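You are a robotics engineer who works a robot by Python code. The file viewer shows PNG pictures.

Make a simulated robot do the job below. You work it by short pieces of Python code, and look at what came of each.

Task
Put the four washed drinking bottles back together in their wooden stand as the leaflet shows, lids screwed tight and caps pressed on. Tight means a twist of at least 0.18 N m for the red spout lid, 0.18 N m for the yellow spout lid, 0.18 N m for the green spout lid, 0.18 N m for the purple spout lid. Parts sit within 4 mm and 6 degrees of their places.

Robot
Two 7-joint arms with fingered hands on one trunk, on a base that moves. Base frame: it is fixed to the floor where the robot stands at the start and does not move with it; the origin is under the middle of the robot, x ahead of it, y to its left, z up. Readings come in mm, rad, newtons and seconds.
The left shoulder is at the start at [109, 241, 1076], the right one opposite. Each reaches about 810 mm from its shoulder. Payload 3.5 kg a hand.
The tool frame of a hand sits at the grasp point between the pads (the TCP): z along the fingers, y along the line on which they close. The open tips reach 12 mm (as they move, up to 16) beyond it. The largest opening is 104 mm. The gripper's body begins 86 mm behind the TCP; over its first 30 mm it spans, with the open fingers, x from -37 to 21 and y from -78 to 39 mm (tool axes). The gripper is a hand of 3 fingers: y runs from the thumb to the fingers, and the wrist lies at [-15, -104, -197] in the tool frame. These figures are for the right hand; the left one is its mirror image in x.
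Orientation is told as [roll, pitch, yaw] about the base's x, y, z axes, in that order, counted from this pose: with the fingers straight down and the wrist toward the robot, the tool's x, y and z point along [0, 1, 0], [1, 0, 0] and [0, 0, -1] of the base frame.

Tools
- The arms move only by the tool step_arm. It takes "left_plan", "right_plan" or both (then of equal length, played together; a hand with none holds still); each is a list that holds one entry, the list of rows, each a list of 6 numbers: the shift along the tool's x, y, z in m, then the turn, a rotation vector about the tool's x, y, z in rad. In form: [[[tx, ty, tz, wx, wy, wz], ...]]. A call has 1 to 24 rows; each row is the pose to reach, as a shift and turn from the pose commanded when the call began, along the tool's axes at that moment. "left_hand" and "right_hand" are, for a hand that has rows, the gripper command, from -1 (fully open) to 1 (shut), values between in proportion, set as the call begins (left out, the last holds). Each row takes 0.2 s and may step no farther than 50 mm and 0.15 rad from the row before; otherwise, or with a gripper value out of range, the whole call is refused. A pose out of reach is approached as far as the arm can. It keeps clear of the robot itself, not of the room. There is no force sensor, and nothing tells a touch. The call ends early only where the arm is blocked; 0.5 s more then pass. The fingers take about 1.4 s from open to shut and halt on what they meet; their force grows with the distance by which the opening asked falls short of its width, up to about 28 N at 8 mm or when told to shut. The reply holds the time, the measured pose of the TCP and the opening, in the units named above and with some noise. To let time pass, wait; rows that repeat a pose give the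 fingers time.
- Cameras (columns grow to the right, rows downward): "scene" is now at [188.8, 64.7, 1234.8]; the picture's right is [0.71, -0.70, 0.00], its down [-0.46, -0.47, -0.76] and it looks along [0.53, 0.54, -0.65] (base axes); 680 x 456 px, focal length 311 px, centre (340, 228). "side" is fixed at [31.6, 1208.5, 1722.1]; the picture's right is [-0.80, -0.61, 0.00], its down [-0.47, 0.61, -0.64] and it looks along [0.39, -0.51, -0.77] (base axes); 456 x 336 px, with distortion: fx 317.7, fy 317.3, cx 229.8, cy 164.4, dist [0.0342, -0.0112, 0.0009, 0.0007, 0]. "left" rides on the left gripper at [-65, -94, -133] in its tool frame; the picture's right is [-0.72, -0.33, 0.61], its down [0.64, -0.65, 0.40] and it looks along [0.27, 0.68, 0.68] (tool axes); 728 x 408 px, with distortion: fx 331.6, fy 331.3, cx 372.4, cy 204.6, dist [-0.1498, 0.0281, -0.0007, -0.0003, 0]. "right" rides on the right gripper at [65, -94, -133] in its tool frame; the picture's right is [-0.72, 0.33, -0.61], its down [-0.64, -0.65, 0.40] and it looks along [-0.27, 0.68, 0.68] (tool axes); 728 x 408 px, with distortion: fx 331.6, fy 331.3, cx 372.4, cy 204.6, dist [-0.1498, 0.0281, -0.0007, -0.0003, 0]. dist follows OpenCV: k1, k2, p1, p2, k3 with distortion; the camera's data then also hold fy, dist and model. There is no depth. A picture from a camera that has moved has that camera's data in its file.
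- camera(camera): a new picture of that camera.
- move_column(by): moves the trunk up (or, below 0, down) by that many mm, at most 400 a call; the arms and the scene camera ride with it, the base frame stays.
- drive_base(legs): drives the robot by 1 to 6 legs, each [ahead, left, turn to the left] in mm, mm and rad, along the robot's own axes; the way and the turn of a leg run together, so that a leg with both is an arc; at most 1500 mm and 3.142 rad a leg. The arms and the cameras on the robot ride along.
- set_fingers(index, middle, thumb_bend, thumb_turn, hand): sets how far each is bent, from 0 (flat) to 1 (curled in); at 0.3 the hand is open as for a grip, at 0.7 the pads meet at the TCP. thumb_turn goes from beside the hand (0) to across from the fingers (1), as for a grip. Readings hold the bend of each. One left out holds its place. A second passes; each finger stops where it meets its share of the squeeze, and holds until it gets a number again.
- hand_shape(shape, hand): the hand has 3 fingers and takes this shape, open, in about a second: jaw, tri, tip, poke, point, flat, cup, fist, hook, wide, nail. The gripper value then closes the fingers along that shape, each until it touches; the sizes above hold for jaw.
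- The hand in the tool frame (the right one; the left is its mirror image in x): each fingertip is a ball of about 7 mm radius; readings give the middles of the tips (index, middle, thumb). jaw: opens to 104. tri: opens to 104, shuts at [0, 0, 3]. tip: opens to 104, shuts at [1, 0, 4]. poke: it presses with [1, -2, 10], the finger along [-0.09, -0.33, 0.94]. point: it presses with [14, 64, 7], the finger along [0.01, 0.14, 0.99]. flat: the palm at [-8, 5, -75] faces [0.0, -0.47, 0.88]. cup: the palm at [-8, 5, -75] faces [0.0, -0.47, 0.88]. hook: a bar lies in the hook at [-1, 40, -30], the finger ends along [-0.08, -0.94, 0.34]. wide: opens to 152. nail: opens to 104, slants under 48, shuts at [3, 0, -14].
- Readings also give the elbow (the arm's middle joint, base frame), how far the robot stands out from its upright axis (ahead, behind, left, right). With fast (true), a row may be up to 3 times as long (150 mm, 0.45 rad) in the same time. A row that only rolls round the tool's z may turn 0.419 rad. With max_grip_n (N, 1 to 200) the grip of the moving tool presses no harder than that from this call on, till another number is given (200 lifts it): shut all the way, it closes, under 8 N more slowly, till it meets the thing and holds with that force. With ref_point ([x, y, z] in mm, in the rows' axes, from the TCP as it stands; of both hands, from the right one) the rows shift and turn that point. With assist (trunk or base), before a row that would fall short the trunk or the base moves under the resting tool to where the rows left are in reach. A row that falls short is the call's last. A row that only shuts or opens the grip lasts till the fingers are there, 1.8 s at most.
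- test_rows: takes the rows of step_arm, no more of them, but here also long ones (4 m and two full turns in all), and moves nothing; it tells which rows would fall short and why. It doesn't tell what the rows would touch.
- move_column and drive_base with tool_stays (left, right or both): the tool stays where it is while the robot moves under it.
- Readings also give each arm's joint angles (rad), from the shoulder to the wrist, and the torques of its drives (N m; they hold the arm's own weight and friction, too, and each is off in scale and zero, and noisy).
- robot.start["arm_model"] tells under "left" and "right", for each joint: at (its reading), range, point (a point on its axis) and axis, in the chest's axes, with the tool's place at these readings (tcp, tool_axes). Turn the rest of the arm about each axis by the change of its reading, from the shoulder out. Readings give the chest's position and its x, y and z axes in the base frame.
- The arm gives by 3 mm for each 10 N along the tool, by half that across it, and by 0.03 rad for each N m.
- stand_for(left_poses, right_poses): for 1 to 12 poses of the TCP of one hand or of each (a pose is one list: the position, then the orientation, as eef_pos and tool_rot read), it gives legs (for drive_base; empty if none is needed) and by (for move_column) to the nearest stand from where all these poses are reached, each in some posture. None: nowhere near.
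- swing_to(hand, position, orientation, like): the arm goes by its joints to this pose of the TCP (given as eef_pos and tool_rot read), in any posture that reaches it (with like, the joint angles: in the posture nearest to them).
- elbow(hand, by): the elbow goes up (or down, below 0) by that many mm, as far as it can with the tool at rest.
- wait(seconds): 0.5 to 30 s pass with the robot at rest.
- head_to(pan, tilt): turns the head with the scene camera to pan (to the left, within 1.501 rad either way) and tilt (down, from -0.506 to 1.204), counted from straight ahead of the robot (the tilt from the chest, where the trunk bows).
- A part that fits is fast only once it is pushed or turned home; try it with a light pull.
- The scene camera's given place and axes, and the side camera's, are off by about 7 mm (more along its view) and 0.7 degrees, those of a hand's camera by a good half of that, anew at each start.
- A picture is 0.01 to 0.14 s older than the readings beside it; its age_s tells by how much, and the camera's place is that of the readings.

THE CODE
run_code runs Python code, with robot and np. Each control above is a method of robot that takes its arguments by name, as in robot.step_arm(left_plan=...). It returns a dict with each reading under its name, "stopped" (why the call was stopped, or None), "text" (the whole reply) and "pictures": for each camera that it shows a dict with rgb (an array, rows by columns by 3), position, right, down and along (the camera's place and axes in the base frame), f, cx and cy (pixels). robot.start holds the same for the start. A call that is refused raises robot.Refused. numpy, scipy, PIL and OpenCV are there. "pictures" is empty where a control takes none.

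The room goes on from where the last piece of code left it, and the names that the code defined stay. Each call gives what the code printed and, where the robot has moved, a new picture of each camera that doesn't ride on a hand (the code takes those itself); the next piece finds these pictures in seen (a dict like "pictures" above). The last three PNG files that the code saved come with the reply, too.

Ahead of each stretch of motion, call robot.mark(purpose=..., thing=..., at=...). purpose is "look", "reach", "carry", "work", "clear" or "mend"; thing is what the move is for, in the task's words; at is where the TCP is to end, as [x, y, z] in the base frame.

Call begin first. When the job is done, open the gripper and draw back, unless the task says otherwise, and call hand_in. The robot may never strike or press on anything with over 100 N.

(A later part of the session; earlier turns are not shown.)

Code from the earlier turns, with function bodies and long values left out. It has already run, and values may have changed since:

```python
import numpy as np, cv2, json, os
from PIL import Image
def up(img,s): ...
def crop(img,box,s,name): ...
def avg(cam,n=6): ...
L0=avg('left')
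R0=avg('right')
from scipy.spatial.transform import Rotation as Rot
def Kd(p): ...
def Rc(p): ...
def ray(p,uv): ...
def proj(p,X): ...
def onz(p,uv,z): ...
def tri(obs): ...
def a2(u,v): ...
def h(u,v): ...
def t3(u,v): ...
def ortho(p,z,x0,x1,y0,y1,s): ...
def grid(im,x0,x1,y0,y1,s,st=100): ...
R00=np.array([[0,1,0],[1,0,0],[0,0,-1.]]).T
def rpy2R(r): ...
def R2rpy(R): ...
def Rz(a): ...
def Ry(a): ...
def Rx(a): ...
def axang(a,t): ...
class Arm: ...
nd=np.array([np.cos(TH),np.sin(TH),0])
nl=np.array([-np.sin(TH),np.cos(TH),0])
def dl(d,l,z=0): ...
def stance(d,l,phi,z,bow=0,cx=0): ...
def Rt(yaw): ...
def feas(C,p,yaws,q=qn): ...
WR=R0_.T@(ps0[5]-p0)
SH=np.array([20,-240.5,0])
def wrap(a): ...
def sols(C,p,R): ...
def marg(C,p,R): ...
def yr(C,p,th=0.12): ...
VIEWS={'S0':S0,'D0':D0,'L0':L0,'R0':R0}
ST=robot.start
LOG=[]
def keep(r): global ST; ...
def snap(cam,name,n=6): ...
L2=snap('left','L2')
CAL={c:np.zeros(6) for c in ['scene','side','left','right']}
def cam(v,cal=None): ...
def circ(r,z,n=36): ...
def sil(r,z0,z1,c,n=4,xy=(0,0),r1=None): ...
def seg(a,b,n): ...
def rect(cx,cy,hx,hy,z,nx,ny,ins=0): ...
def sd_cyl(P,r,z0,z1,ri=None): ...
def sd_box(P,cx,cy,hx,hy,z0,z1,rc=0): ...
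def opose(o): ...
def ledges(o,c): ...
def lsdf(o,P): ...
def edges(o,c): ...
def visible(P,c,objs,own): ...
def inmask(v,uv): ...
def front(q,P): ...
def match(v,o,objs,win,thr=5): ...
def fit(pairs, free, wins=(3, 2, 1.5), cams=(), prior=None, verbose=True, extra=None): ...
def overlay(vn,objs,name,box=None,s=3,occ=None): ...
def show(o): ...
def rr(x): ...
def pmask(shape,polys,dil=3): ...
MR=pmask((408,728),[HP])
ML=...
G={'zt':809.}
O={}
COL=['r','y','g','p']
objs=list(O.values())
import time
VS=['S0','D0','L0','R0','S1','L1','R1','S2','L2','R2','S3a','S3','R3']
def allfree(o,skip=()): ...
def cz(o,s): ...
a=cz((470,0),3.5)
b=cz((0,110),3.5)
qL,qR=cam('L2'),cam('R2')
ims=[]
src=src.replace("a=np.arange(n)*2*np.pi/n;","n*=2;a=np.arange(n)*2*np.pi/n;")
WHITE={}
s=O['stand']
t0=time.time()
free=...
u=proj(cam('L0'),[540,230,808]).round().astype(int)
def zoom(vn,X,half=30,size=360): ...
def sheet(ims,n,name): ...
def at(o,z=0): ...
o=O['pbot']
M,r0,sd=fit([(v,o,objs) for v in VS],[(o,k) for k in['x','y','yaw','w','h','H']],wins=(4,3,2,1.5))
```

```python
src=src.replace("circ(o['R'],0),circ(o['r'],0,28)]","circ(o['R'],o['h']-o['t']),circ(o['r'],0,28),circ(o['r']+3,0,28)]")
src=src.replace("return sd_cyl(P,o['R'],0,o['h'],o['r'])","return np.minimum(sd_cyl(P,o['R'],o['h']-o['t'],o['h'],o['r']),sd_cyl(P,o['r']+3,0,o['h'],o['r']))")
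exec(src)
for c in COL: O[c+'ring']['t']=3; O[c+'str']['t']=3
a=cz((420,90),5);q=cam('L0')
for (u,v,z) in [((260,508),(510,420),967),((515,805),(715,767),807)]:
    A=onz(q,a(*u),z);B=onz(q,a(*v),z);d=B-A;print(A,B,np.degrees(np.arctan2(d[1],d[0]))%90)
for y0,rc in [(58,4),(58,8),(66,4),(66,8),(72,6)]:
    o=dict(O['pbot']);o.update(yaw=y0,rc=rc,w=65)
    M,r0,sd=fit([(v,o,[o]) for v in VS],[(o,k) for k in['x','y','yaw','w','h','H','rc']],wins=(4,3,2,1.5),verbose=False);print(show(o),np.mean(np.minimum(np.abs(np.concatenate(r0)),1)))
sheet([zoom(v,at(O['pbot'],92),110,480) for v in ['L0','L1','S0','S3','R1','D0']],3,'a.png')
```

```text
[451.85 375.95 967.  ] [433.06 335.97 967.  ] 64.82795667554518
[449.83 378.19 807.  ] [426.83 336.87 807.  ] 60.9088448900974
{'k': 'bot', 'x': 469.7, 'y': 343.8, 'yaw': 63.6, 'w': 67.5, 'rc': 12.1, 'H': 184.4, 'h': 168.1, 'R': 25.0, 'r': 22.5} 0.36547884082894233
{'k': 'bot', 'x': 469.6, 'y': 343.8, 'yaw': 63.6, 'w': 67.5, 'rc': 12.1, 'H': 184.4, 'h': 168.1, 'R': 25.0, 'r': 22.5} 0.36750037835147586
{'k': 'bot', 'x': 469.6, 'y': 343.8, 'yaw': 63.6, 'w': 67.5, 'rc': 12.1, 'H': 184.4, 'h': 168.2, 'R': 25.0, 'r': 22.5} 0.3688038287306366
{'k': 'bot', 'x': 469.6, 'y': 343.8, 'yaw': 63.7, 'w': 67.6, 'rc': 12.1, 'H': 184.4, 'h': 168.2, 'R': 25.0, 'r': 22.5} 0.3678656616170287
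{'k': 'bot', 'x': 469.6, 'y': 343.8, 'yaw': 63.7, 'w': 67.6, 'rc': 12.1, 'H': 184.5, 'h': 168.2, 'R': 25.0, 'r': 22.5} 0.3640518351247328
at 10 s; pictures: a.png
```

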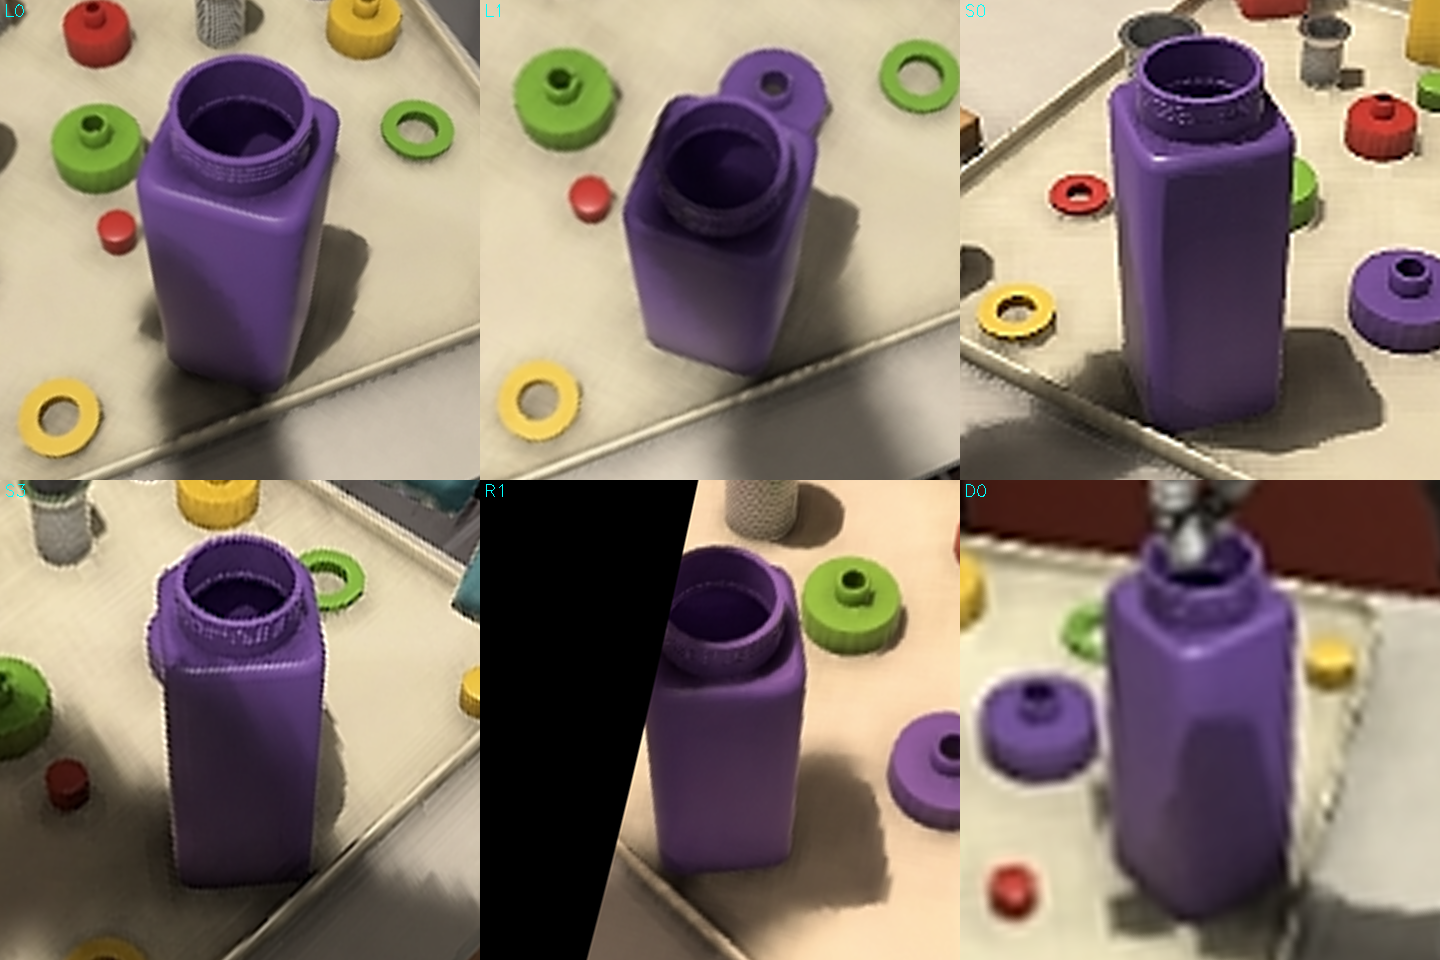

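```python
for vn,uv in [('S3',h(605,442)),('S3',h(750,446)),('S3',h(150,436)),('S2',h(840,452)),('S2',h(1005,517)),('L2',h(950,283)),('L2',h(1050,152)),('R2',h(335,162)),('R2',h(500,262)),('S0',a2(620,383)),('S0',a2(790,425)),('S0',a2(1355,570))]:
    X=onz(cam(vn),uv,803);print(vn,X,round(X@nd-418,1),round(X@nl))
for c in COL:
    X=at(O[c+'bot']);print(c,round(X@nd-418,1),round(X@nl))
# nominal mount from all readings
def mount():
    Ps=[];Rs=[]
    for v in list(VIEWS.values())+MV:
        if v['cam'] in('right','left'):
            s=v['st'];hd=v['cam'];R=rpy2R(s[hd+'_tool_rot']);p=np.array(s[hd+'_eef_pos']);pm=R.T@(v['position']-p);Rm=R.T@Rc(v)
            if hd=='left': F=np.diag([-1,1,1.]);pm=F@pm;Rm=F@Rm@F
            Ps.append(pm);Rs.append(Rm)
    return np.mean(Ps,0),Rot.from_matrix(Rs).mean().as_matrix()
MV=[];MP,MRot=mount();print(MP,MRot)
def tcp_of(v):
    R=Rc(v)@MRot.T;return v['position']-R@MP,R
# left hand seen from the side: finger joints in its tool plane
F=np.diag([-1,1,1.]);Rl=Rc(L2)@(F@MRot@F).T;pl=L2['position']-Rl@(F@MP);q=cam('S2')
ys=np.arange(-130,110,1/4.);zs=np.arange(-200,30,1/4.);Z,Y=np.meshgrid(zs,ys,indexing='ij')
W=np.c_[np.full(Y.size,-6.),Y.ravel(),Z.ravel()]@Rl.T+pl;uv=proj(q,W).astype(np.float32)
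im=cv2.remap(q['rgb'],uv[:,0].reshape(Y.shape),uv[:,1].reshape(Y.shape),cv2.INTER_CUBIC)
for y in range(-120,110,20): cv2.line(im,((y+130)*4,0),((y+130)*4,920),(0,255,255),1);cv2.putText(im,str(y),((y+130)*4+2,912),0,.45,(0,0,255),1)
for z in range(-200,30,20): cv2.line(im,(0,(z+200)*4),(960,(z+200)*4),(0,255,255),1);cv2.putText(im,str(z),(2,(z+200)*4-2),0,.45,(0,0,255),1)
Image.fromarray(im).save('a.png')
```

```text
S3 [775.43 871.23 803.  ] 561.7 633
S3 [829.59 659.46 803.  ] 557.4 414
S3 [ 588.18 1541.25  803.  ] 560.0 1329
S2 [779.92 894.93 803.  ] 572.4 654
S2 [825.74 663.28 803.  ] 554.7 419
L2 [799.47 804.83 803.  ] 567.2 562
L2 [847.59 617.27 803.  ] 563.5 369
R2 [777.12 867.3  803.  ] 562.3 629
R2 [822.41 674.71 803.  ] 554.6 431
S0 [777.48 864.66 803.  ] 561.9 626
S0 [830.13 690.79 803.  ] 566.3 444
S0 [957.87 242.43 803.  ] 569.8 -22
r 492.6 357
y 495.9 211
g 443.4 96
p 126.4 206
[  65.17  -94.51 -132.61] [[-0.72 -0.64 -0.27]
 [ 0.33 -0.65  0.68]
 [-0.61  0.4   0.68]]
at 10 s; pictures: a.png
```

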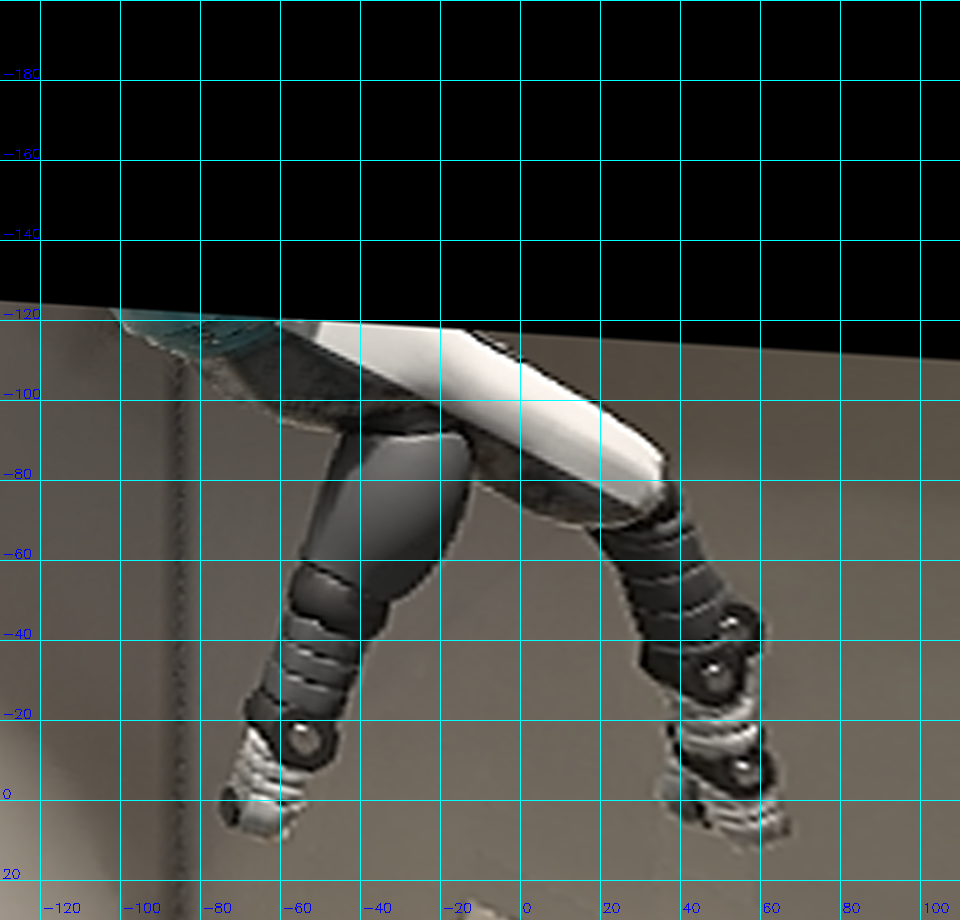

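```python
src2=r'''
from scipy.spatial.transform import Slerp
from scipy.ndimage import gaussian_filter1d
def RT(yaw,beta=0,alpha=0): return Rz(np.radians(yaw))@R00@Ry(np.radians(beta))@Rx(np.radians(alpha))
def yba(R):
    e=Rot.from_matrix(R@R00.T).as_euler('ZXY',degrees=True); return np.array([e[0],e[1],e[2]])
def chest(): return np.array(ST['chest position']),np.array(ST['chest axes']).T
def now():
    v=robot.camera(camera='right')['pictures']['right'];v['cam']='right';v['st']=ST;v2={k:x for k,x in v.items() if k!='rgb'};v2['st']={k:ST[k] for k in('right_eef_pos','right_tool_rot')};MV.append(v2)
    return tcp_of(v)
def path(wps,rnd=25,vmax=46,wmax=.14,vend=None,vstart=None):
    # wps: poses [x,y,z,yaw,beta,alpha] after the present one; rounded corners, eased ends
    p,R=REF;a=yba(R);a[0]+=360*round((YAW[0]-a[0])/360)
    W=np.array([np.r_[p,a]]+[np.r_[w,np.zeros(6-len(w))] for w in wps],float)
    def dist(D): return np.maximum(np.linalg.norm(D[:,:3],axis=1),np.radians(np.linalg.norm(D[:,3:],axis=1))*vmax/wmax)
    s=np.r_[0,np.cumsum(dist(np.diff(W,axis=0))+1e-6)];n=max(int(s[-1]),8);t=np.linspace(0,s[-1],n)
    X=np.stack([np.interp(t,s,W[:,i]) for i in range(6)],1)
    if len(wps)>1 and rnd:
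        k=min(n-1,int(4*rnd));Xp=np.vstack([2*X[0]-X[1:k+1][::-1],X,2*X[-1]-X[-k-1:-1][::-1]]);X=gaussian_filter1d(Xp,min(rnd,k/4),axis=0,mode='nearest')[k:k+n];X[0]=W[0];X[-1]=W[-1]
    s=np.r_[0,np.cumsum(dist(np.diff(X,axis=0))+1e-9)];L=s[-1];ve=vend or min(vmax,14);vs=vstart or min(vmax,18)
    v=np.minimum(vmax,np.minimum(np.sqrt(vs**2+2*14*s),np.sqrt(ve**2+2*10*(L-s))))
    tt=np.r_[0,np.cumsum(np.diff(s)/(.5*(v[1:]+v[:-1])))];m=max(1,int(np.ceil(tt[-1])))
    return np.stack([np.interp(np.linspace(0,tt[-1],m+1)[1:],tt,X[:,i]) for i in range(6)],1)
def rows_of(X):
    p,R=REF;return [np.r_[R.T@(x[:3]-p)/1000,Rot.from_matrix(R.T@RT(*x[3:])).as_rotvec()].tolist() for x in X]
def check(X):
    C=chest();m=[marg(C,x[:3],RT(*x[3:])) for x in X];t=robot.test_rows(right_plan=[rows_of(X[-24:])])
    print(len(X),'rows; margins',np.round(m,2));print(t['text'])
def go(X,grip=None,force=None,contact=False,quiet=False):
    global REF
    X=np.array(X,float)
    parts=[X] if len(X)<=24 else np.array_split(X,int(np.ceil(len(X)/24)))
    for Xi in parts:
        kw={}
        if grip is not None: kw['right_hand']=float(grip)
        if force is not None: kw['max_grip_n']=force
        r=keep(robot.step_arm(right_plan=[rows_of(Xi)],**kw));REF=(Xi[-1][:3].copy(),RT(*Xi[-1][3:]));YAW[0]=Xi[-1][3]
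        if r['stopped']: break
    p,R=now();e=p-REF[0];ea=Rot.from_matrix(R@REF[1].T).as_rotvec()*1000
    if not quiet: print('t',r['t'],'tcp',p,yba(R),'err',e,ea.round(0),'w',r['right_grip_width'],'elbow',r['right_elbow'])
    LOG[-1]['true']=(p,R);LOG[-1]['ref']=REF
    if r['stopped']: print(r['text']);REF=(p,R);raise RuntimeError('stopped')
    if not contact: REF=(p,R)
    return r
def hold(n=1):
    p,R=REF;a=yba(R);a[0]+=360*round((YAW[0]-a[0])/360);return np.tile(np.r_[p,a],(n,1))
def gv(w): return float(np.clip(1-2*w/104.,-1,1))
def pocket(i):
    s=O['stand'];p,R=opose(s);return p+R@np.array([s['px'],s['p0']-i*s['dp']-s['dw']*i*(i-1)/2,s['f']])
'''
exec(src2);REF=now();YAW=[42.];print(REF[0],yba(REF[1]),yba(RT(30,20,10)))
C=chest()
print([pocket(i) for i in range(4)])
for nm,yaws in [('rbot',[-32.3]),('ybot',[-70,20,110]),('gbot',[-7.6]),('pbot',[-26.4,63.6,153.6])]:
    o=O[nm];i=COL.index(nm[0])
    for y in yaws:
        print(nm,y,[(b,[round(marg(C,at(o,o['h']-9+dz),RT(y,b)),2) for dz in(0,110)]) for b in(-30,-15,0,15,25,35,45)])
    for y in [9.2,99.2]:
        print('   pocket',y,[(b,[round(marg(C,pocket(i)+[0,0,o['h']-9+dz],RT(y,b)),2) for dz in(0,70)]) for b in(-30,-15,0,15,25,35,45)])
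```

```text
[ 292.29  784.81 1251.93] [42.17 -0.13 -0.12] [30. 20. 10.]
[array([397.95, 919.73, 823.16]), array([411.68, 835.15, 823.16]), array([426.19, 745.68, 823.16]), array([441.5 , 651.33, 823.16])]
rbot -32.3 [(-30, [-1, -1]), (-15, [-1, -1]), (0, [np.float64(0.36), np.float64(0.65)]), (15, [np.float64(0.91), np.float64(0.76)]), (25, [np.float64(0.93), np.float64(0.83)]), (35, [np.float64(0.99), np.float64(0.85)]), (45, [np.float64(1.03), np.float64(0.9)])]
   pocket 9.2 [(-30, [-1, -1]), (-15, [-1, -1]), (0, [np.float64(0.16), np.float64(0.21)]), (15, [np.float64(0.39), np.float64(0.42)]), (25, [np.float64(0.49), np.float64(0.52)]), (35, [np.float64(0.58), np.float64(0.61)]), (45, [np.float64(0.63), np.float64(0.66)])]
   pocket 99.2 [(-30, [np.float64(0.53), np.float64(0.56)]), (-15, [np.float64(0.56), np.float64(0.59)]), (0, [np.float64(0.54), np.float64(0.58)]), (15, [np.float64(0.44), np.float64(0.52)]), (25, [-1, np.float64(0.41)]), (35, [-1, -1]), (45, [-1, -1])]
ybot -70 [(-30, [-1, -1]), (-15, [-1, -1]), (0, [-1, -1]), (15, [np.float64(0.52), np.float64(0.58)]), (25, [np.float64(0.69), np.float64(0.6)]), (35, [np.float64(0.73), np.float64(0.59)]), (45, [np.float64(0.81), np.float64(0.66)])]
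ybot 20 [(-30, [np.float64(0.94), np.float64(0.84)]), (-15, [np.float64(0.92), np.float64(0.99)]), (0, [np.float64(0.81), np.float64(0.97)]), (15, [np.float64(0.58), np.float64(0.81)]), (25, [-1, np.float64(0.65)]), (35, [-1, np.float64(0.36)]), (45, [-1, -1])]
ybot 110 [(-30, [-1, -1]), (-15, [-1, -1]), (0, [-1, -1]), (15, [-1, -1]), (25, [-1, -1]), (35, [-1, -1]), (45, [-1, -1])]
   pocket 9.2 [(-30, [np.float64(0.07), np.float64(0.12)]), (-15, [np.float64(0.31), np.float64(0.32)]), (0, [np.float64(0.48), np.float64(0.49)]), (15, [np.float64(0.62), np.float64(0.62)]), (25, [np.float64(0.62), np.float64(0.59)]), (35, [np.float64(0.65), np.float64(0.56)]), (45, [np.float64(0.62), np.float64(0.5)])]
   pocket 99.2 [(-30, [np.float64(0.74), np.float64(0.66)]), (-15, [np.float64(0.85), np.float64(0.78)]), (0, [np.float64(0.87), np.float64(0.9)]), (15, [np.float64(0.84), np.float64(0.87)]), (25, [np.float64(0.79), np.float64(0.83)]), (35, [np.float64(0.7), np.float64(0.76)]), (45, [np.float64(0.37), np.float64(0.67)])]
gbot -7.6 [(-30, [np.float64(0.8), np.float64(0.67)]), (-15, [np.float64(0.95), np.float64(0.77)]), (0, [np.float64(1.13), np.float64(0.9)]), (15, [np.float64(1.12), np.float64(1.07)]), (25, [np.float64(1.07), np.float64(1.13)]), (35, [np.float64(1.0), np.float64(1.14)]), (45, [np.float64(0.89), np.float64(1.11)])]
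   pocket 9.2 [(-30, [np.float64(0.33), np.float64(0.33)]), (-15, [np.float64(0.43), np.float64(0.45)]), (0, [np.float64(0.5), np.float64(0.51)]), (15, [np.float64(0.47), np.float64(0.4)]), (25, [np.float64(0.38), np.float64(0.31)]), (35, [np.float64(0.33), np.float64(0.23)]), (45, [np.float64(0.31), np.float64(0.19)])]
   pocket 99.2 [(-30, [np.float64(0.4), np.float64(0.33)]), (-15, [np.float64(0.51), np.float64(0.46)]), (0, [np.float64(0.68), np.float64(0.63)]), (15, [np.float64(0.89), np.float64(0.83)]), (25, [np.float64(0.98), np.float64(0.93)]), (35, [np.float64(0.84), np.float64(0.8)]), (45, [np.float64(0.73), np.float64(0.71)])]
pbot -26.4 [(-30, [np.float64(0.13), np.float64(0.03)]), (-15, [-1, -1]), (0, [-1, -1]), (15, [-1, -1]), (25, [-1, -1]), (35, [-1, -1]), (45, [-1, -1])]
pbot 63.6 [(-30, [-1, -1]), (-15, [np.float64(0.0), -1]), (0, [np.float64(0.18), np.float64(0.12)]), (15, [np.float64(0.39), np.float64(0.32)]), (25, [np.float64(0.51), np.float64(0.45)]), (35, [np.float64(0.51), np.float64(0.46)]), (45, [np.float64(0.48), np.float64(0.48)])]
pbot 153.6 [(-30, [np.float64(0.53), np.float64(0.48)]), (-15, [np.float64(0.57), np.float64(0.51)]), (0, [np.float64(0.63), np.float64(0.45)]), (15, [np.float64(0.6), np.float64(0.41)]), (25, [np.float64(0.42), np.float64(0.36)]), (35, [np.float64(0.29), np.float64(0.31)]), (45, [np.float64(0.25), np.float64(0.25)])]
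   pocket 9.2 [(-30, [np.float64(0.33), np.float64(0.31)]), (-15, [np.float64(0.39), np.float64(0.39)]), (0, [np.float64(0.29), np.float64(0.25)]), (15, [np.float64(0.15), np.float64(0.1)]), (25, [np.float64(0.09), np.float64(0.02)]), (35, [np.float64(0.07), -1]), (45, [np.float64(0.07), -1])]
   pocket 99.2 [(-30, [np.float64(0.12), np.float64(0.06)]), (-15, [np.float64(0.26), np.float64(0.22)]), (0, [np.float64(0.44), np.float64(0.4)]), (15, [np.float64(0.65), np.float64(0.61)]), (25, [np.float64(0.8), np.float64(0.75)]), (35, [np.float64(0.82), np.float64(0.75)]), (45, [np.float64(0.68), np.float64(0.64)])]
at 10 s; pictures: none, as the robot has not moved
```

```python
o=O['rbot'];g=at(o,o['h']-9)
X=path([[600,660,1090,-5,10],[*(g+[0,0,65]),o['yaw']-90,20]],rnd=50);check(X)
robot.mark(purpose='reach',thing='red bottle',at=g.round().tolist())
r=go(X,grip=gv(74));print(r['right_fingertips'],r['right_joint angles'])
v=snap('right','R4');v['mask']=MR;s_=snap('scene','S4')
overlay('R4',objs,'a.png',s=2)
```

```text
15 rows; margins [0.53 0.54 0.53 0.51 0.5  0.51 0.55 0.56 0.57 0.63 0.66 0.71 0.78 0.81 0.84]
every row is in reach
right fingertips at the last pose, as now bent (base frame): [[835.0, 560.0, 965.0], [828.0, 546.0, 958.0], [733.0, 617.0, 964.0]]
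t 13.4 tcp [782.88 584.92 965.06] [-32.34  19.72  -0.18] err [ 0.59 -2.22 -0.59] [-6.  0. -1.] w 75.0 elbow [496.5, 350.1, 1213.6]
[[5.7, 44.5, 3.8], [-11.1, 43.4, 4.5], [0.7, -43.7, 3.3]] [1.482, 0.85, -1.646, 1.175, 0.799, -1.159, 1.998]
at 13 s; pictures: scene, side, a.png
```

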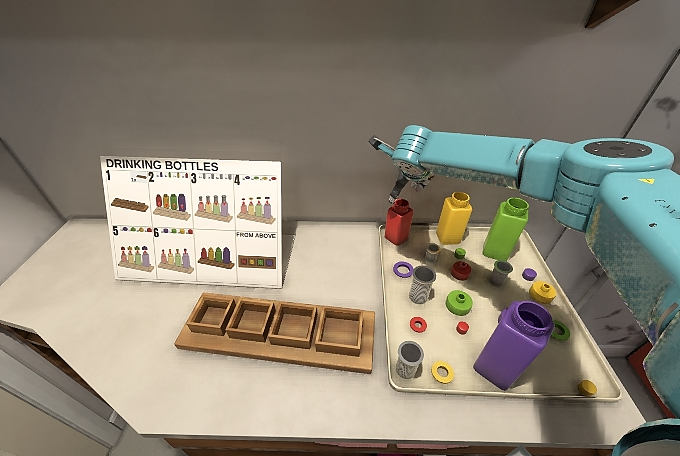

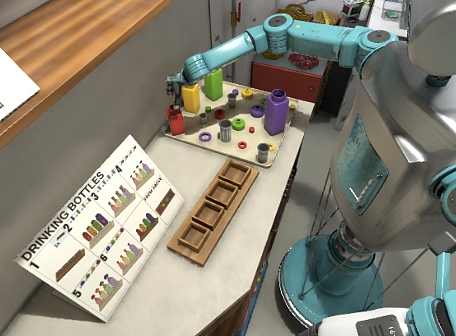

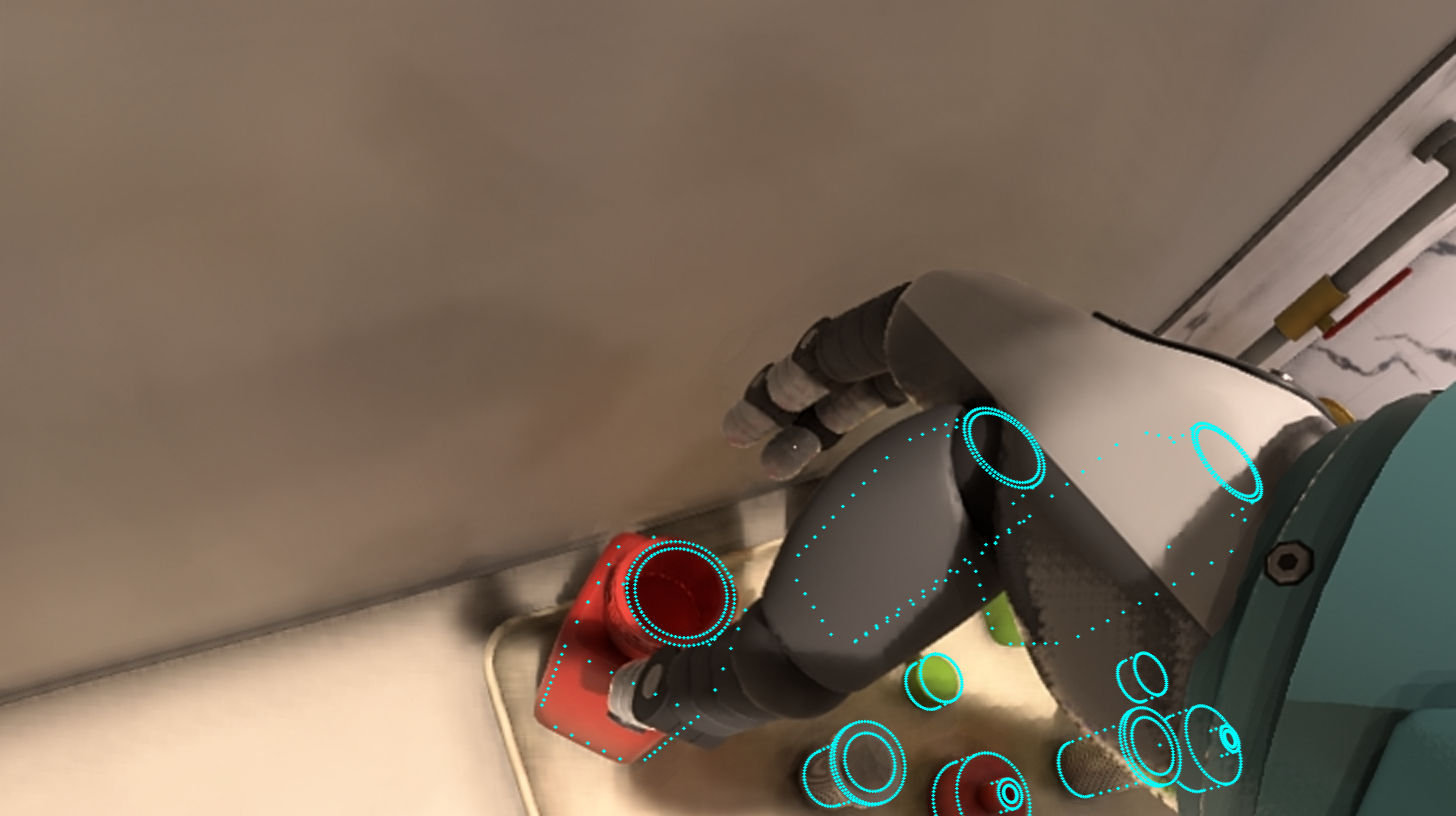

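```python
BODY=np.array([(880,330),(900,280),(935,260),(1000,268),(1100,308),(1290,365),(1345,410),(1500,370),(1500,816),(1170,816),(1040,690),(995,600),(940,420),(890,390)])/2
def toolcam():
    v=dict(R0);v.pop('_R',None);v['position']=MP.copy();v['right'],v['down'],v['along']=MRot.T;return cam(v)
def caps(tips):
    i,m,t=np.array(tips,float);tb=np.array([-2,-27,-85.]);tm=tb+.42*(t-tb);td=tb+.78*(t-tb)+[0,-1,0]
    ip=np.array([8,.35*i[1]+28,-37]);mp=np.array([-11,.35*m[1]+42,-42])
    return [(tb,tm,19,15),(tm,td,13,10.5),(td,t,10.5,8.5),(np.array([10,27,-75.]),ip,11,11),(ip,i,11,8),(np.array([-10,35,-80.]),mp,11,11),(mp,m,11,8)]
def hmask(v,dil=2):
    q=toolcam();m=np.zeros((408,728),np.uint8);cv2.fillPoly(m,[BODY.astype(np.int32)],1)
    for a,b,ra,rb in caps(v['st']['right_fingertips']):
        for t in np.linspace(0,1,14):
            X=a+t*(b-a);u=proj(q,X);cv2.circle(m,(int(round(u[0])),int(round(u[1]))),int(round((ra+t*(rb-ra))*331/((X-q['position'])@q['along'])*.97)),1,-1)
    v['mask']=cv2.dilate(m,np.ones((2*dil+1,2*dil+1),np.uint8))>0;return v['mask']
def outline(im,m,s):
    c,_=cv2.findContours(cv2.resize(m.astype(np.uint8),None,fx=s,fy=s,interpolation=cv2.INTER_NEAREST),cv2.RETR_LIST,cv2.CHAIN_APPROX_NONE);cv2.drawContours(im,c,-1,(255,0,255),1);return im
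hmask(VIEWS['R4'])
VIEWS['S4']['mask']=pmask((456,680),[[(365,130),(430,120),(680,140),(680,456),(610,456),(640,350),(590,235),(520,195),(420,190),(395,203),(385,195)]])
O['pbot'].update(x=469.6,y=343.8,yaw=63.6,w=67,rc=11,h=167)
VS+=['R4','S4']
def refit(VS,objs,wins=(1.5,1.2)):
    free=[(G,'zt')]+sum([allfree(o,{'str':('t',),'ring':('t',),'bot':('R','r'),'lid':('sR',),'stand':('cz','ch')}.get(o['k'],())) for o in objs],[])
    M,r0,sd=fit([(v,o,objs) for v in VS for o in objs],free,wins=wins,cams=list(CAL));print(G,CAL,sd[-6:])
refit(VS,objs,(2,1.5,1.2))
for n in ['rbot','ybot','gbot','pbot','stand','rring','rstr']: print(n,show(O[n]))
im=outline(overlay('R4',objs,None,s=3),VIEWS['R4']['mask'],3);q=toolcam()
for t in ST['right_fingertips']:
    u=proj(q,t);cv2.circle(im,(int(u[0]*3+1),int(u[1]*3+1)),int(3*7*331/np.linalg.norm(t-q['position'])),(255,255,0),1)
Image.fromarray(im[380:,700:1900]).save('a.png')
```

```text
win 2 n 24252 med 0.208
win 1.5 n 24010 med 0.202
win 1.2 n 23566 med 0.193
{'zt': np.float64(807.1949352956981)} {'scene': array([ 6.58,  0.59, -1.19, -6.12, -1.68, -2.57]), 'side': array([-2.97, -0.83, -6.98,  2.17, -2.04,  6.27]), 'left': array([-0.2 , -0.22,  5.75,  3.72, -1.  ,  1.35]), 'right': array([ 1.86, -2.48, -9.74, -0.79, 10.26,  4.43])} [0.23 0.23 0.29 0.21 0.21 0.12]
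rbot {'k': 'bot', 'x': 782.3, 'y': 586.8, 'yaw': 57.7, 'w': 50.1, 'rc': 3.5, 'H': 123.6, 'h': 104.8, 'R': 17.5, 'r': 15.0}
ybot {'k': 'bot', 'x': 824.8, 'y': 446.8, 'yaw': 20.1, 'w': 55.1, 'rc': 4.0, 'H': 146.3, 'h': 126.1, 'R': 20.0, 'r': 17.5}
gbot {'k': 'bot', 'x': 804.7, 'y': 322.3, 'yaw': -7.5, 'w': 59.4, 'rc': 3.1, 'H': 166.6, 'h': 145.8, 'R': 22.5, 'r': 20.0}
pbot {'k': 'bot', 'x': 469.8, 'y': 343.6, 'yaw': 63.7, 'w': 67.7, 'rc': 12.3, 'H': 185.0, 'h': 168.4, 'R': 25.0, 'r': 22.5}
stand {'k': 'stand', 'x': 420.3, 'y': 780.9, 'z': 805.9, 'yaw': 9.2, 'W': 129.7, 'L': 399.2, 't': 19.1, 'H': 51.2, 'f': 20.2, 'wall': 8.2, 'px': 0.2, 'p0': 140.4, 'w0': 54.6, 'dp': 85.6, 'dw': 5.0, 'ch': 3.3, 'cz': 5.0}
rring {'k': 'ring', 'x': 518.6, 'y': 498.2, 'h': 7.4, 'R': 18.1, 'r': 7.8, 't': 3.0}
rstr {'k': 'str', 'x': 728.7, 'y': 487.7, 'H': 41.2, 't': 3.0, 'R': 17.4, 'r': 12.5, 'b': 13.1}
at 13 s; pictures: a.png
```

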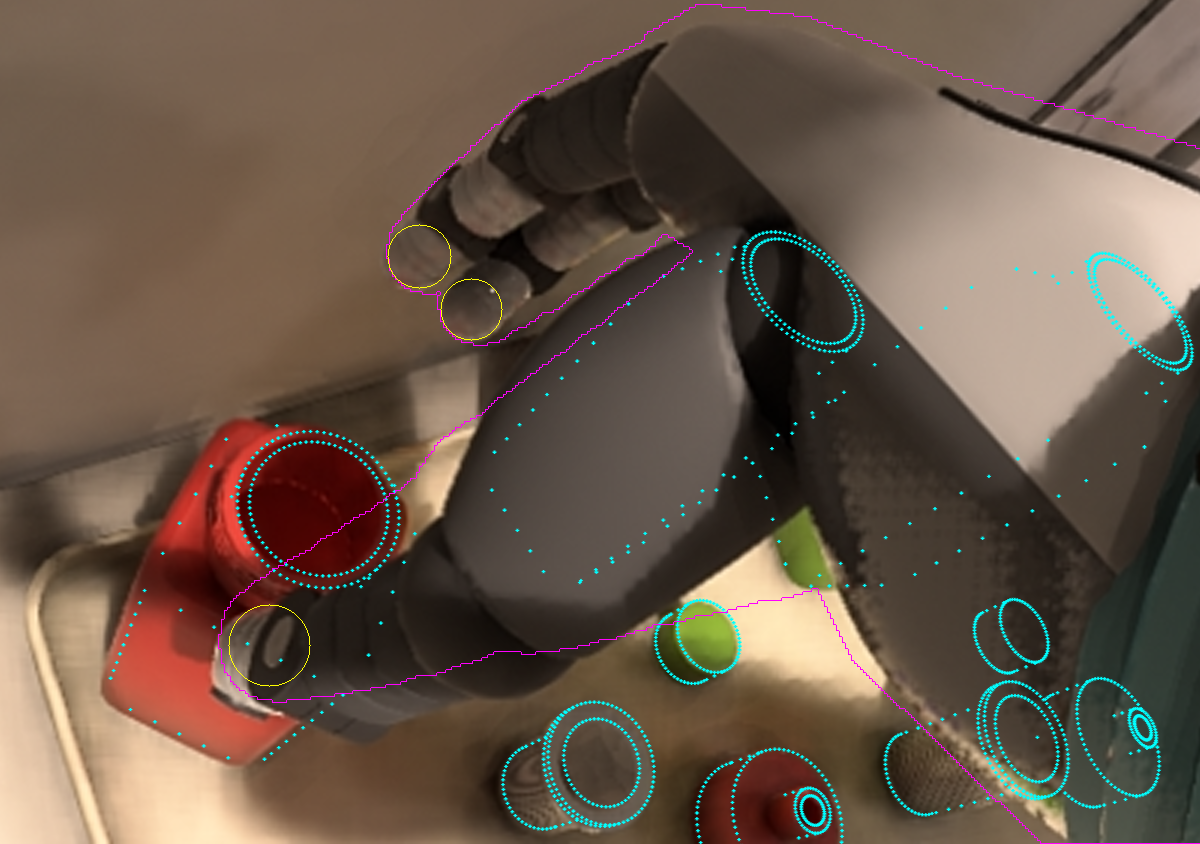

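```python
o=O['rbot'];g=at(o,o['h']-9);yw=o['yaw']-90
r=go(path([[*g,yw,20]]))
r=go(hold(),grip=1,force=12,contact=True);print(r['right_fingertips'])
v=snap('right','R5');hmask(v)
robot.mark(purpose='carry',thing='red bottle',at=(pocket(0)+[0,0,o['h']-9]).round().tolist())
im=overlay('R5',[o],None,s=3);q=toolcam()
for t in ST['right_fingertips']:
    u=proj(q,t);cv2.circle(im,(int(u[0]*3+1),int(u[1]*3+1)),int(3*7*331/np.linalg.norm(t-q['position'])),(255,255,0),1)
Image.fromarray(outline(im,v['mask'],3)[380:,600:1800]).save('a.png')
```

```text
t 14.4 tcp [782.13 587.34 902.95] [-32.38  20.05   0.15] err [-0.19  0.53 -0.05] [2. 2. 0.] w 75.0 elbow [489.5, 366.4, 1187.6]
t 16.1 tcp [782.28 587.3  902.84] [-32.37  20.01   0.1 ] err [ 0.15 -0.04 -0.11] [-1. -0. -0.] w 47.7 elbow [491.4, 367.8, 1187.3]
[[5.6, 30.0, 3.5], [-10.9, 29.8, 3.9], [0.3, -34.6, 3.1]]
at 16 s; pictures: scene, side, a.png
```

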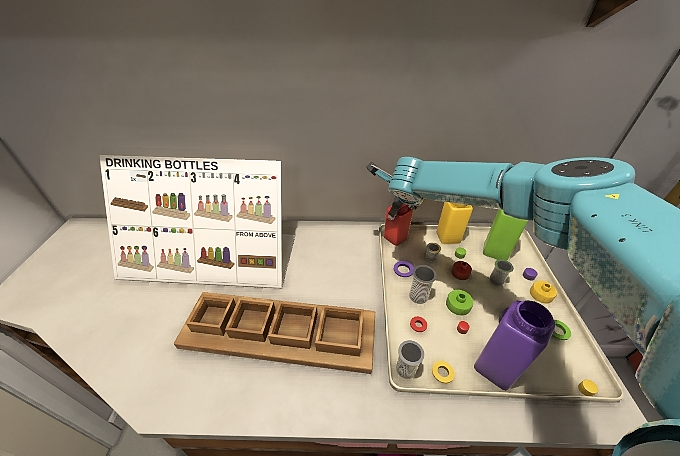

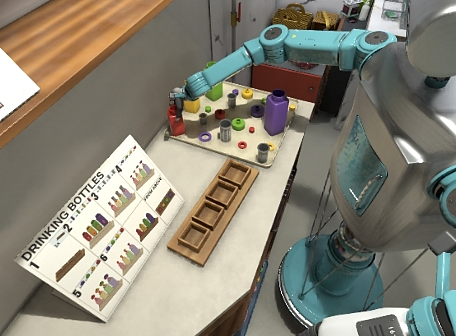

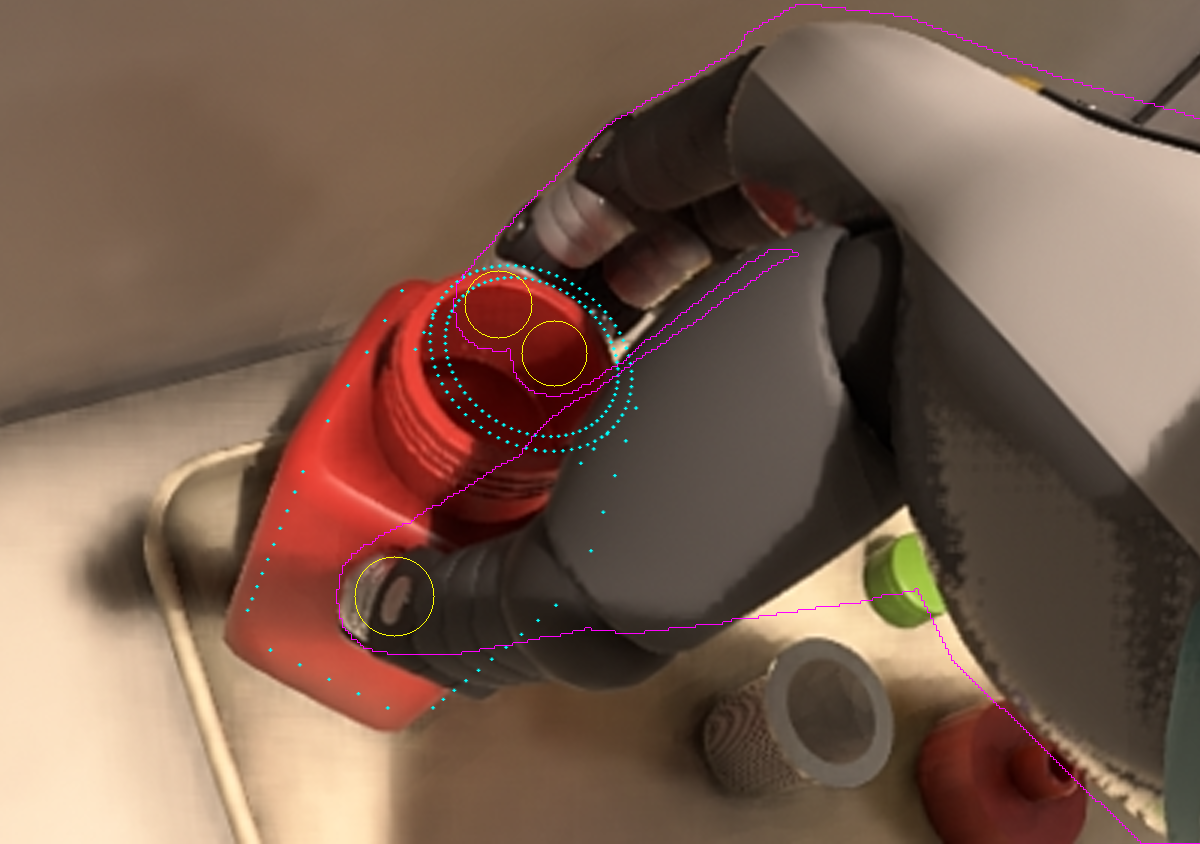

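```python
def caps(tips):
    i,m,t=np.array(tips,float);tb=np.array([2,-24,-85.]);k=t[1]+59;tm=np.array([3,-39+.25*k,-54]);td=np.array([2,-55+.45*k,-16])
    ip=np.array([8,.35*i[1]+28,-37]);mp=np.array([-11,.35*m[1]+42,-42])
    return [(tb,tb+.6*(tm-tb),21,21),(tm,td,14,11.5),(td,t,11.5,8.5),(np.array([10,27,-75.]),ip,11,11),(ip,i,11,8),(np.array([-10,35,-80.]),mp,11,11),(mp,m,11,8)]
hmask(VIEWS['R4'])
HELD={}
def grab(name):
    p,R=now();po,Ro=opose(O[name]);HELD.clear();HELD.update(name=name,p=R.T@(po-p),R=R.T@Ro)
def setpose(o,p,R):
    ax=np.cross([0,0,1.],R[:,2]);n=np.linalg.norm(ax);rv=ax/max(n,1e-9)*np.arctan2(n,R[2,2]);R2=Rot.from_rotvec(-rv).as_matrix()@R
    o.update(x=p[0],y=p[1],z=p[2],rx=rv[0]*1000,ry=rv[1]*1000,yaw=np.degrees(np.arctan2(R2[1,0],R2[0,0])))
def upd():
    p,R=now();setpose(O[HELD['name']],p+R@HELD['p'],R@HELD['R'])
grab('rbot');HELD['p'][1]-=2.3
o=O['rbot'];P0=pocket(0);hz=O['stand']['z']+O['stand']['H']+12+o['h']-9
X=path([[778,589,975,-32,20],[520,680,1000,-5,20],[415,830,995,9.2,20],[P0[0],P0[1],990,9.2,20],[P0[0],P0[1],hz,9.2,20]],rnd=22);check(X)
r=go(X);upd();print(r['right_fingertips'])
v=snap('right','R6');hmask(v);snap('scene','S6');snap('left','L6')['mask']=ML;snap('side','D6')
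def around(vn,os_,X,half,size=480):
    q=cam(vn);u=proj(q,X);hp=half*q['f']/((X-q['position'])@q['along']);H,W=q['rgb'].shape[:2]
    x0,y0=int(np.clip(u[0]-hp,0,W-20)),int(np.clip(u[1]-hp,0,H-20));n=int(2*hp)
    im=overlay(vn,os_,None,(x0,y0,x0+n,y0+n),size/n,occ=objs);out=np.zeros((size,size,3),np.uint8);im=im[:size,:size];out[:im.shape[0],:im.shape[1]]=im;cv2.putText(out,vn,(4,16),0,.55,(255,255,0),1);return out
sheet([around(n,[o,O['stand']],at(o,50),110,600) for n in['R6','S6','L6','D6']],2,'a.png')
```

```text
16 rows; margins [0.91 0.84 0.79 0.74 0.69 0.63 0.52 0.44 0.43 0.49 0.56 0.59 0.64 0.56 0.5  0.46]
every row is in reach
right fingertips at the last pose, as now bent (base frame): [[426.0, 931.0, 963.0], [429.0, 915.0, 958.0], [364.0, 915.0, 962.0]]
t 19.9 tcp [397.02 918.67 965.  ] [ 9.47 20.18  0.1 ] err [-0.9  -0.9   0.12] [3. 2. 5.] w 46.4 elbow [411.0, 566.1, 1195.2]
[[5.4, 29.0, 4.0], [-10.5, 29.1, 4.0], [0.3, -34.6, 3.1]]
at 20 s; pictures: scene, side, a.png
```

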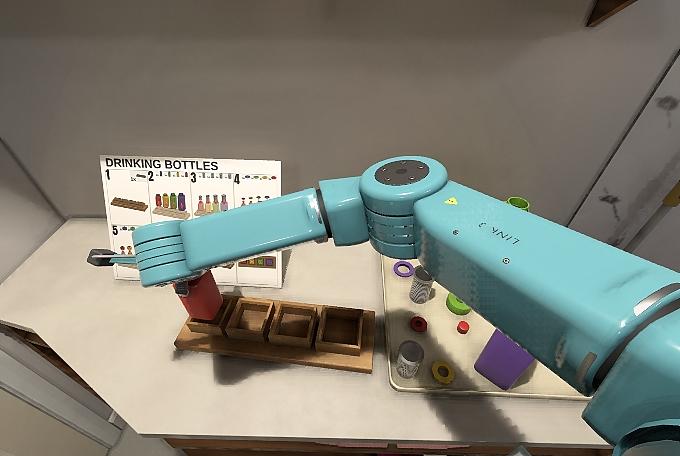

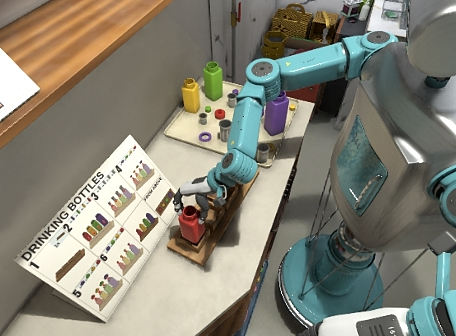

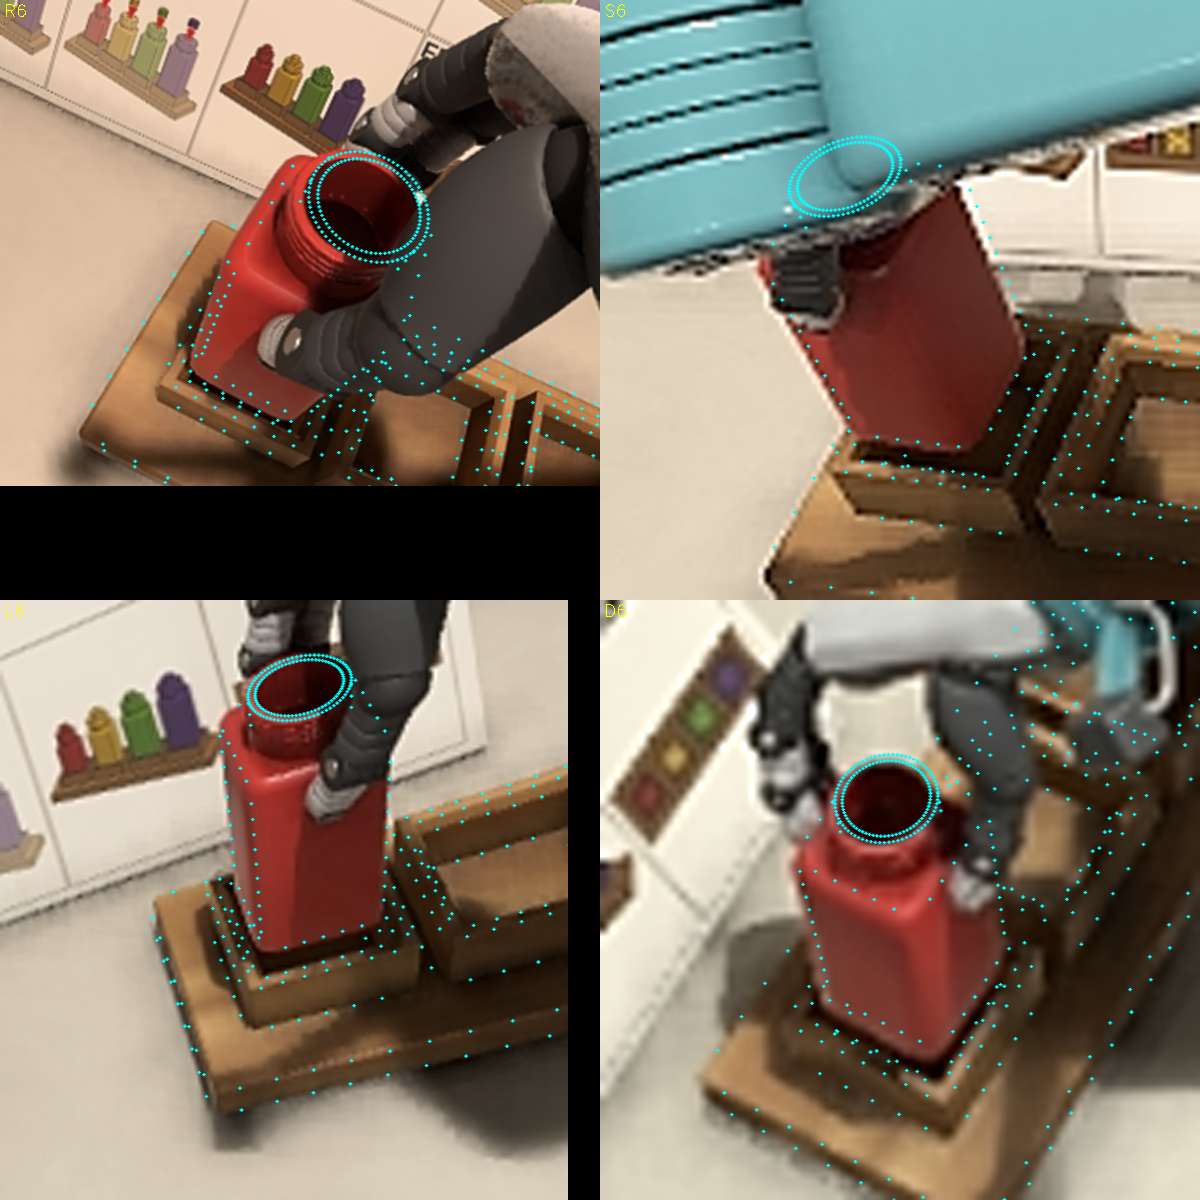

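```python
def spheres(st,tcp,arm=True):
    p,R=tcp;S=[]
    cs=caps(st['right_fingertips'])+[(np.array([-5,20,-90.]),np.array([-12,-70,-140.]),26,36),(np.array([-12,-70,-140.]),WR,40,45),(np.array([65,-100,-140.]),np.array([20,-110,-190.]),24,15)]
    for a,b,ra,rb in cs:
        for t in np.linspace(0,1,7): S.append(np.r_[p+R@(a+t*(b-a)),ra+t*(rb-ra)])
    w=p+R@WR;e=np.array(st['right_elbow']);sh=np.array(st['chest position'])+np.array(st['chest axes']).T@SH
    for a,b,r_ in[(w,e,48),(e,sh,55)]:
        for t in np.linspace(0,1,12): S.append(np.r_[a+t*(b-a),r_])
    return np.array(S)
def unocc(v,P,c):
    S=v.get('occ')
    if S is None: return np.ones(len(P),bool)
    d=c-P;L=np.linalg.norm(d,axis=1);d/=L[:,None];w=S[None,:,:3]-P[:,None];t=np.clip((w*d[:,None]).sum(-1),0,L[:,None])
    return (np.linalg.norm(w-t[...,None]*d[:,None],axis=-1)>S[None,:,3]).all(1)
src=src.replace("idx=idx[visible(P[idx],q['position'],objs,o)]","idx=idx[visible(P[idx],q['position'],objs,o)&unocc(v,P[idx],q['position'])]").replace("P=P[visible(P,q['position'],occ or objs,o)]","P=P[visible(P,q['position'],occ or objs,o)&unocc(v,P,q['position'])]").replace("s>(-.08 if o is own else 1.0)","s>(-.02 if o is own else 1.0)")
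exec(src)
MB=pmask((408,728),[BODY],2)
def dress(tag):
    tcp=tcp_of(VIEWS['R'+tag])
    for c in 'RSLD':
        v=VIEWS.get(c+tag)
        if v is None: continue
        S=spheres(v['st'],tcp);v['occ']=S[:49] if c=='R' else S;v['mask']={'R':MB,'L':ML}.get(c);v['tcp']=tcp
def snaps(tag,cams='RSLD',n=5):
    for c in cams: snap({'R':'right','S':'scene','L':'left','D':'side'}[c],c+tag,n)
    dress(tag);return [c+tag for c in cams]
dress('6');dress('4')
V=['R6','S6','L6','D6']
M,r0,sd=fit([(v,o,objs) for v in V],[(o,k) for k in['x','y','z','rx','ry','yaw']],wins=(6,4,3,2,1.5));print(show(o),sd,[(m[0],len(r),np.median(np.abs(r)).round(2)) for m,r in zip(M,r0)])
st=dict(O['stand']);M,r0,sd=fit([(v,st,[st,o]) for v in V],[(st,k) for k in['x','y','z','yaw']],wins=(2,1.5));print(show(st),sd,[(m[0],len(r),np.median(np.abs(r)).round(2)) for m,r in zip(M,r0)])
print(pocket(0))
sheet([around(n,[o,O['stand']],at(o,50),100,600) for n in V],2,'a.png')
```

```text
win 6 n 227 med 0.738
win 4 n 242 med 0.588
win 3 n 242 med 0.55
win 2 n 227 med 0.42
win 1.5 n 215 med 0.365
{'k': 'bot', 'x': 392.8, 'y': 920.1, 'yaw': 93.6, 'w': 50.1, 'rc': 3.5, 'H': 123.6, 'h': 104.8, 'R': 17.5, 'r': 15.0, 'z': 867.7, 'rx': -5.0, 'ry': 20.3} [0.32 0.21 0.31 1.96 2.37 0.48] [('R6', 79, np.float64(0.37)), ('S6', 21, np.float64(0.26)), ('L6', 58, np.float64(0.68)), ('D6', 57, np.float64(0.17))]
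win 2 n 819 med 0.297
win 1.5 n 782 med 0.267
{'k': 'stand', 'x': 419.8, 'y': 780.2, 'z': 807.1, 'yaw': 9.1, 'W': 129.7, 'L': 399.2, 't': 19.1, 'H': 51.2, 'f': 20.2, 'wall': 8.2, 'px': 0.2, 'p0': 140.4, 'w0': 54.6, 'dp': 85.6, 'dw': 5.0, 'ch': 3.3, 'cz': 5.0} [0.1  0.06 0.15 0.03] [('R6', 122, np.float64(0.48)), ('S6', 406, np.float64(0.24)), ('L6', 113, np.float64(0.35)), ('D6', 141, np.float64(0.26))]
[397.92 919.57 826.13]
at 20 s; pictures: a.png
```

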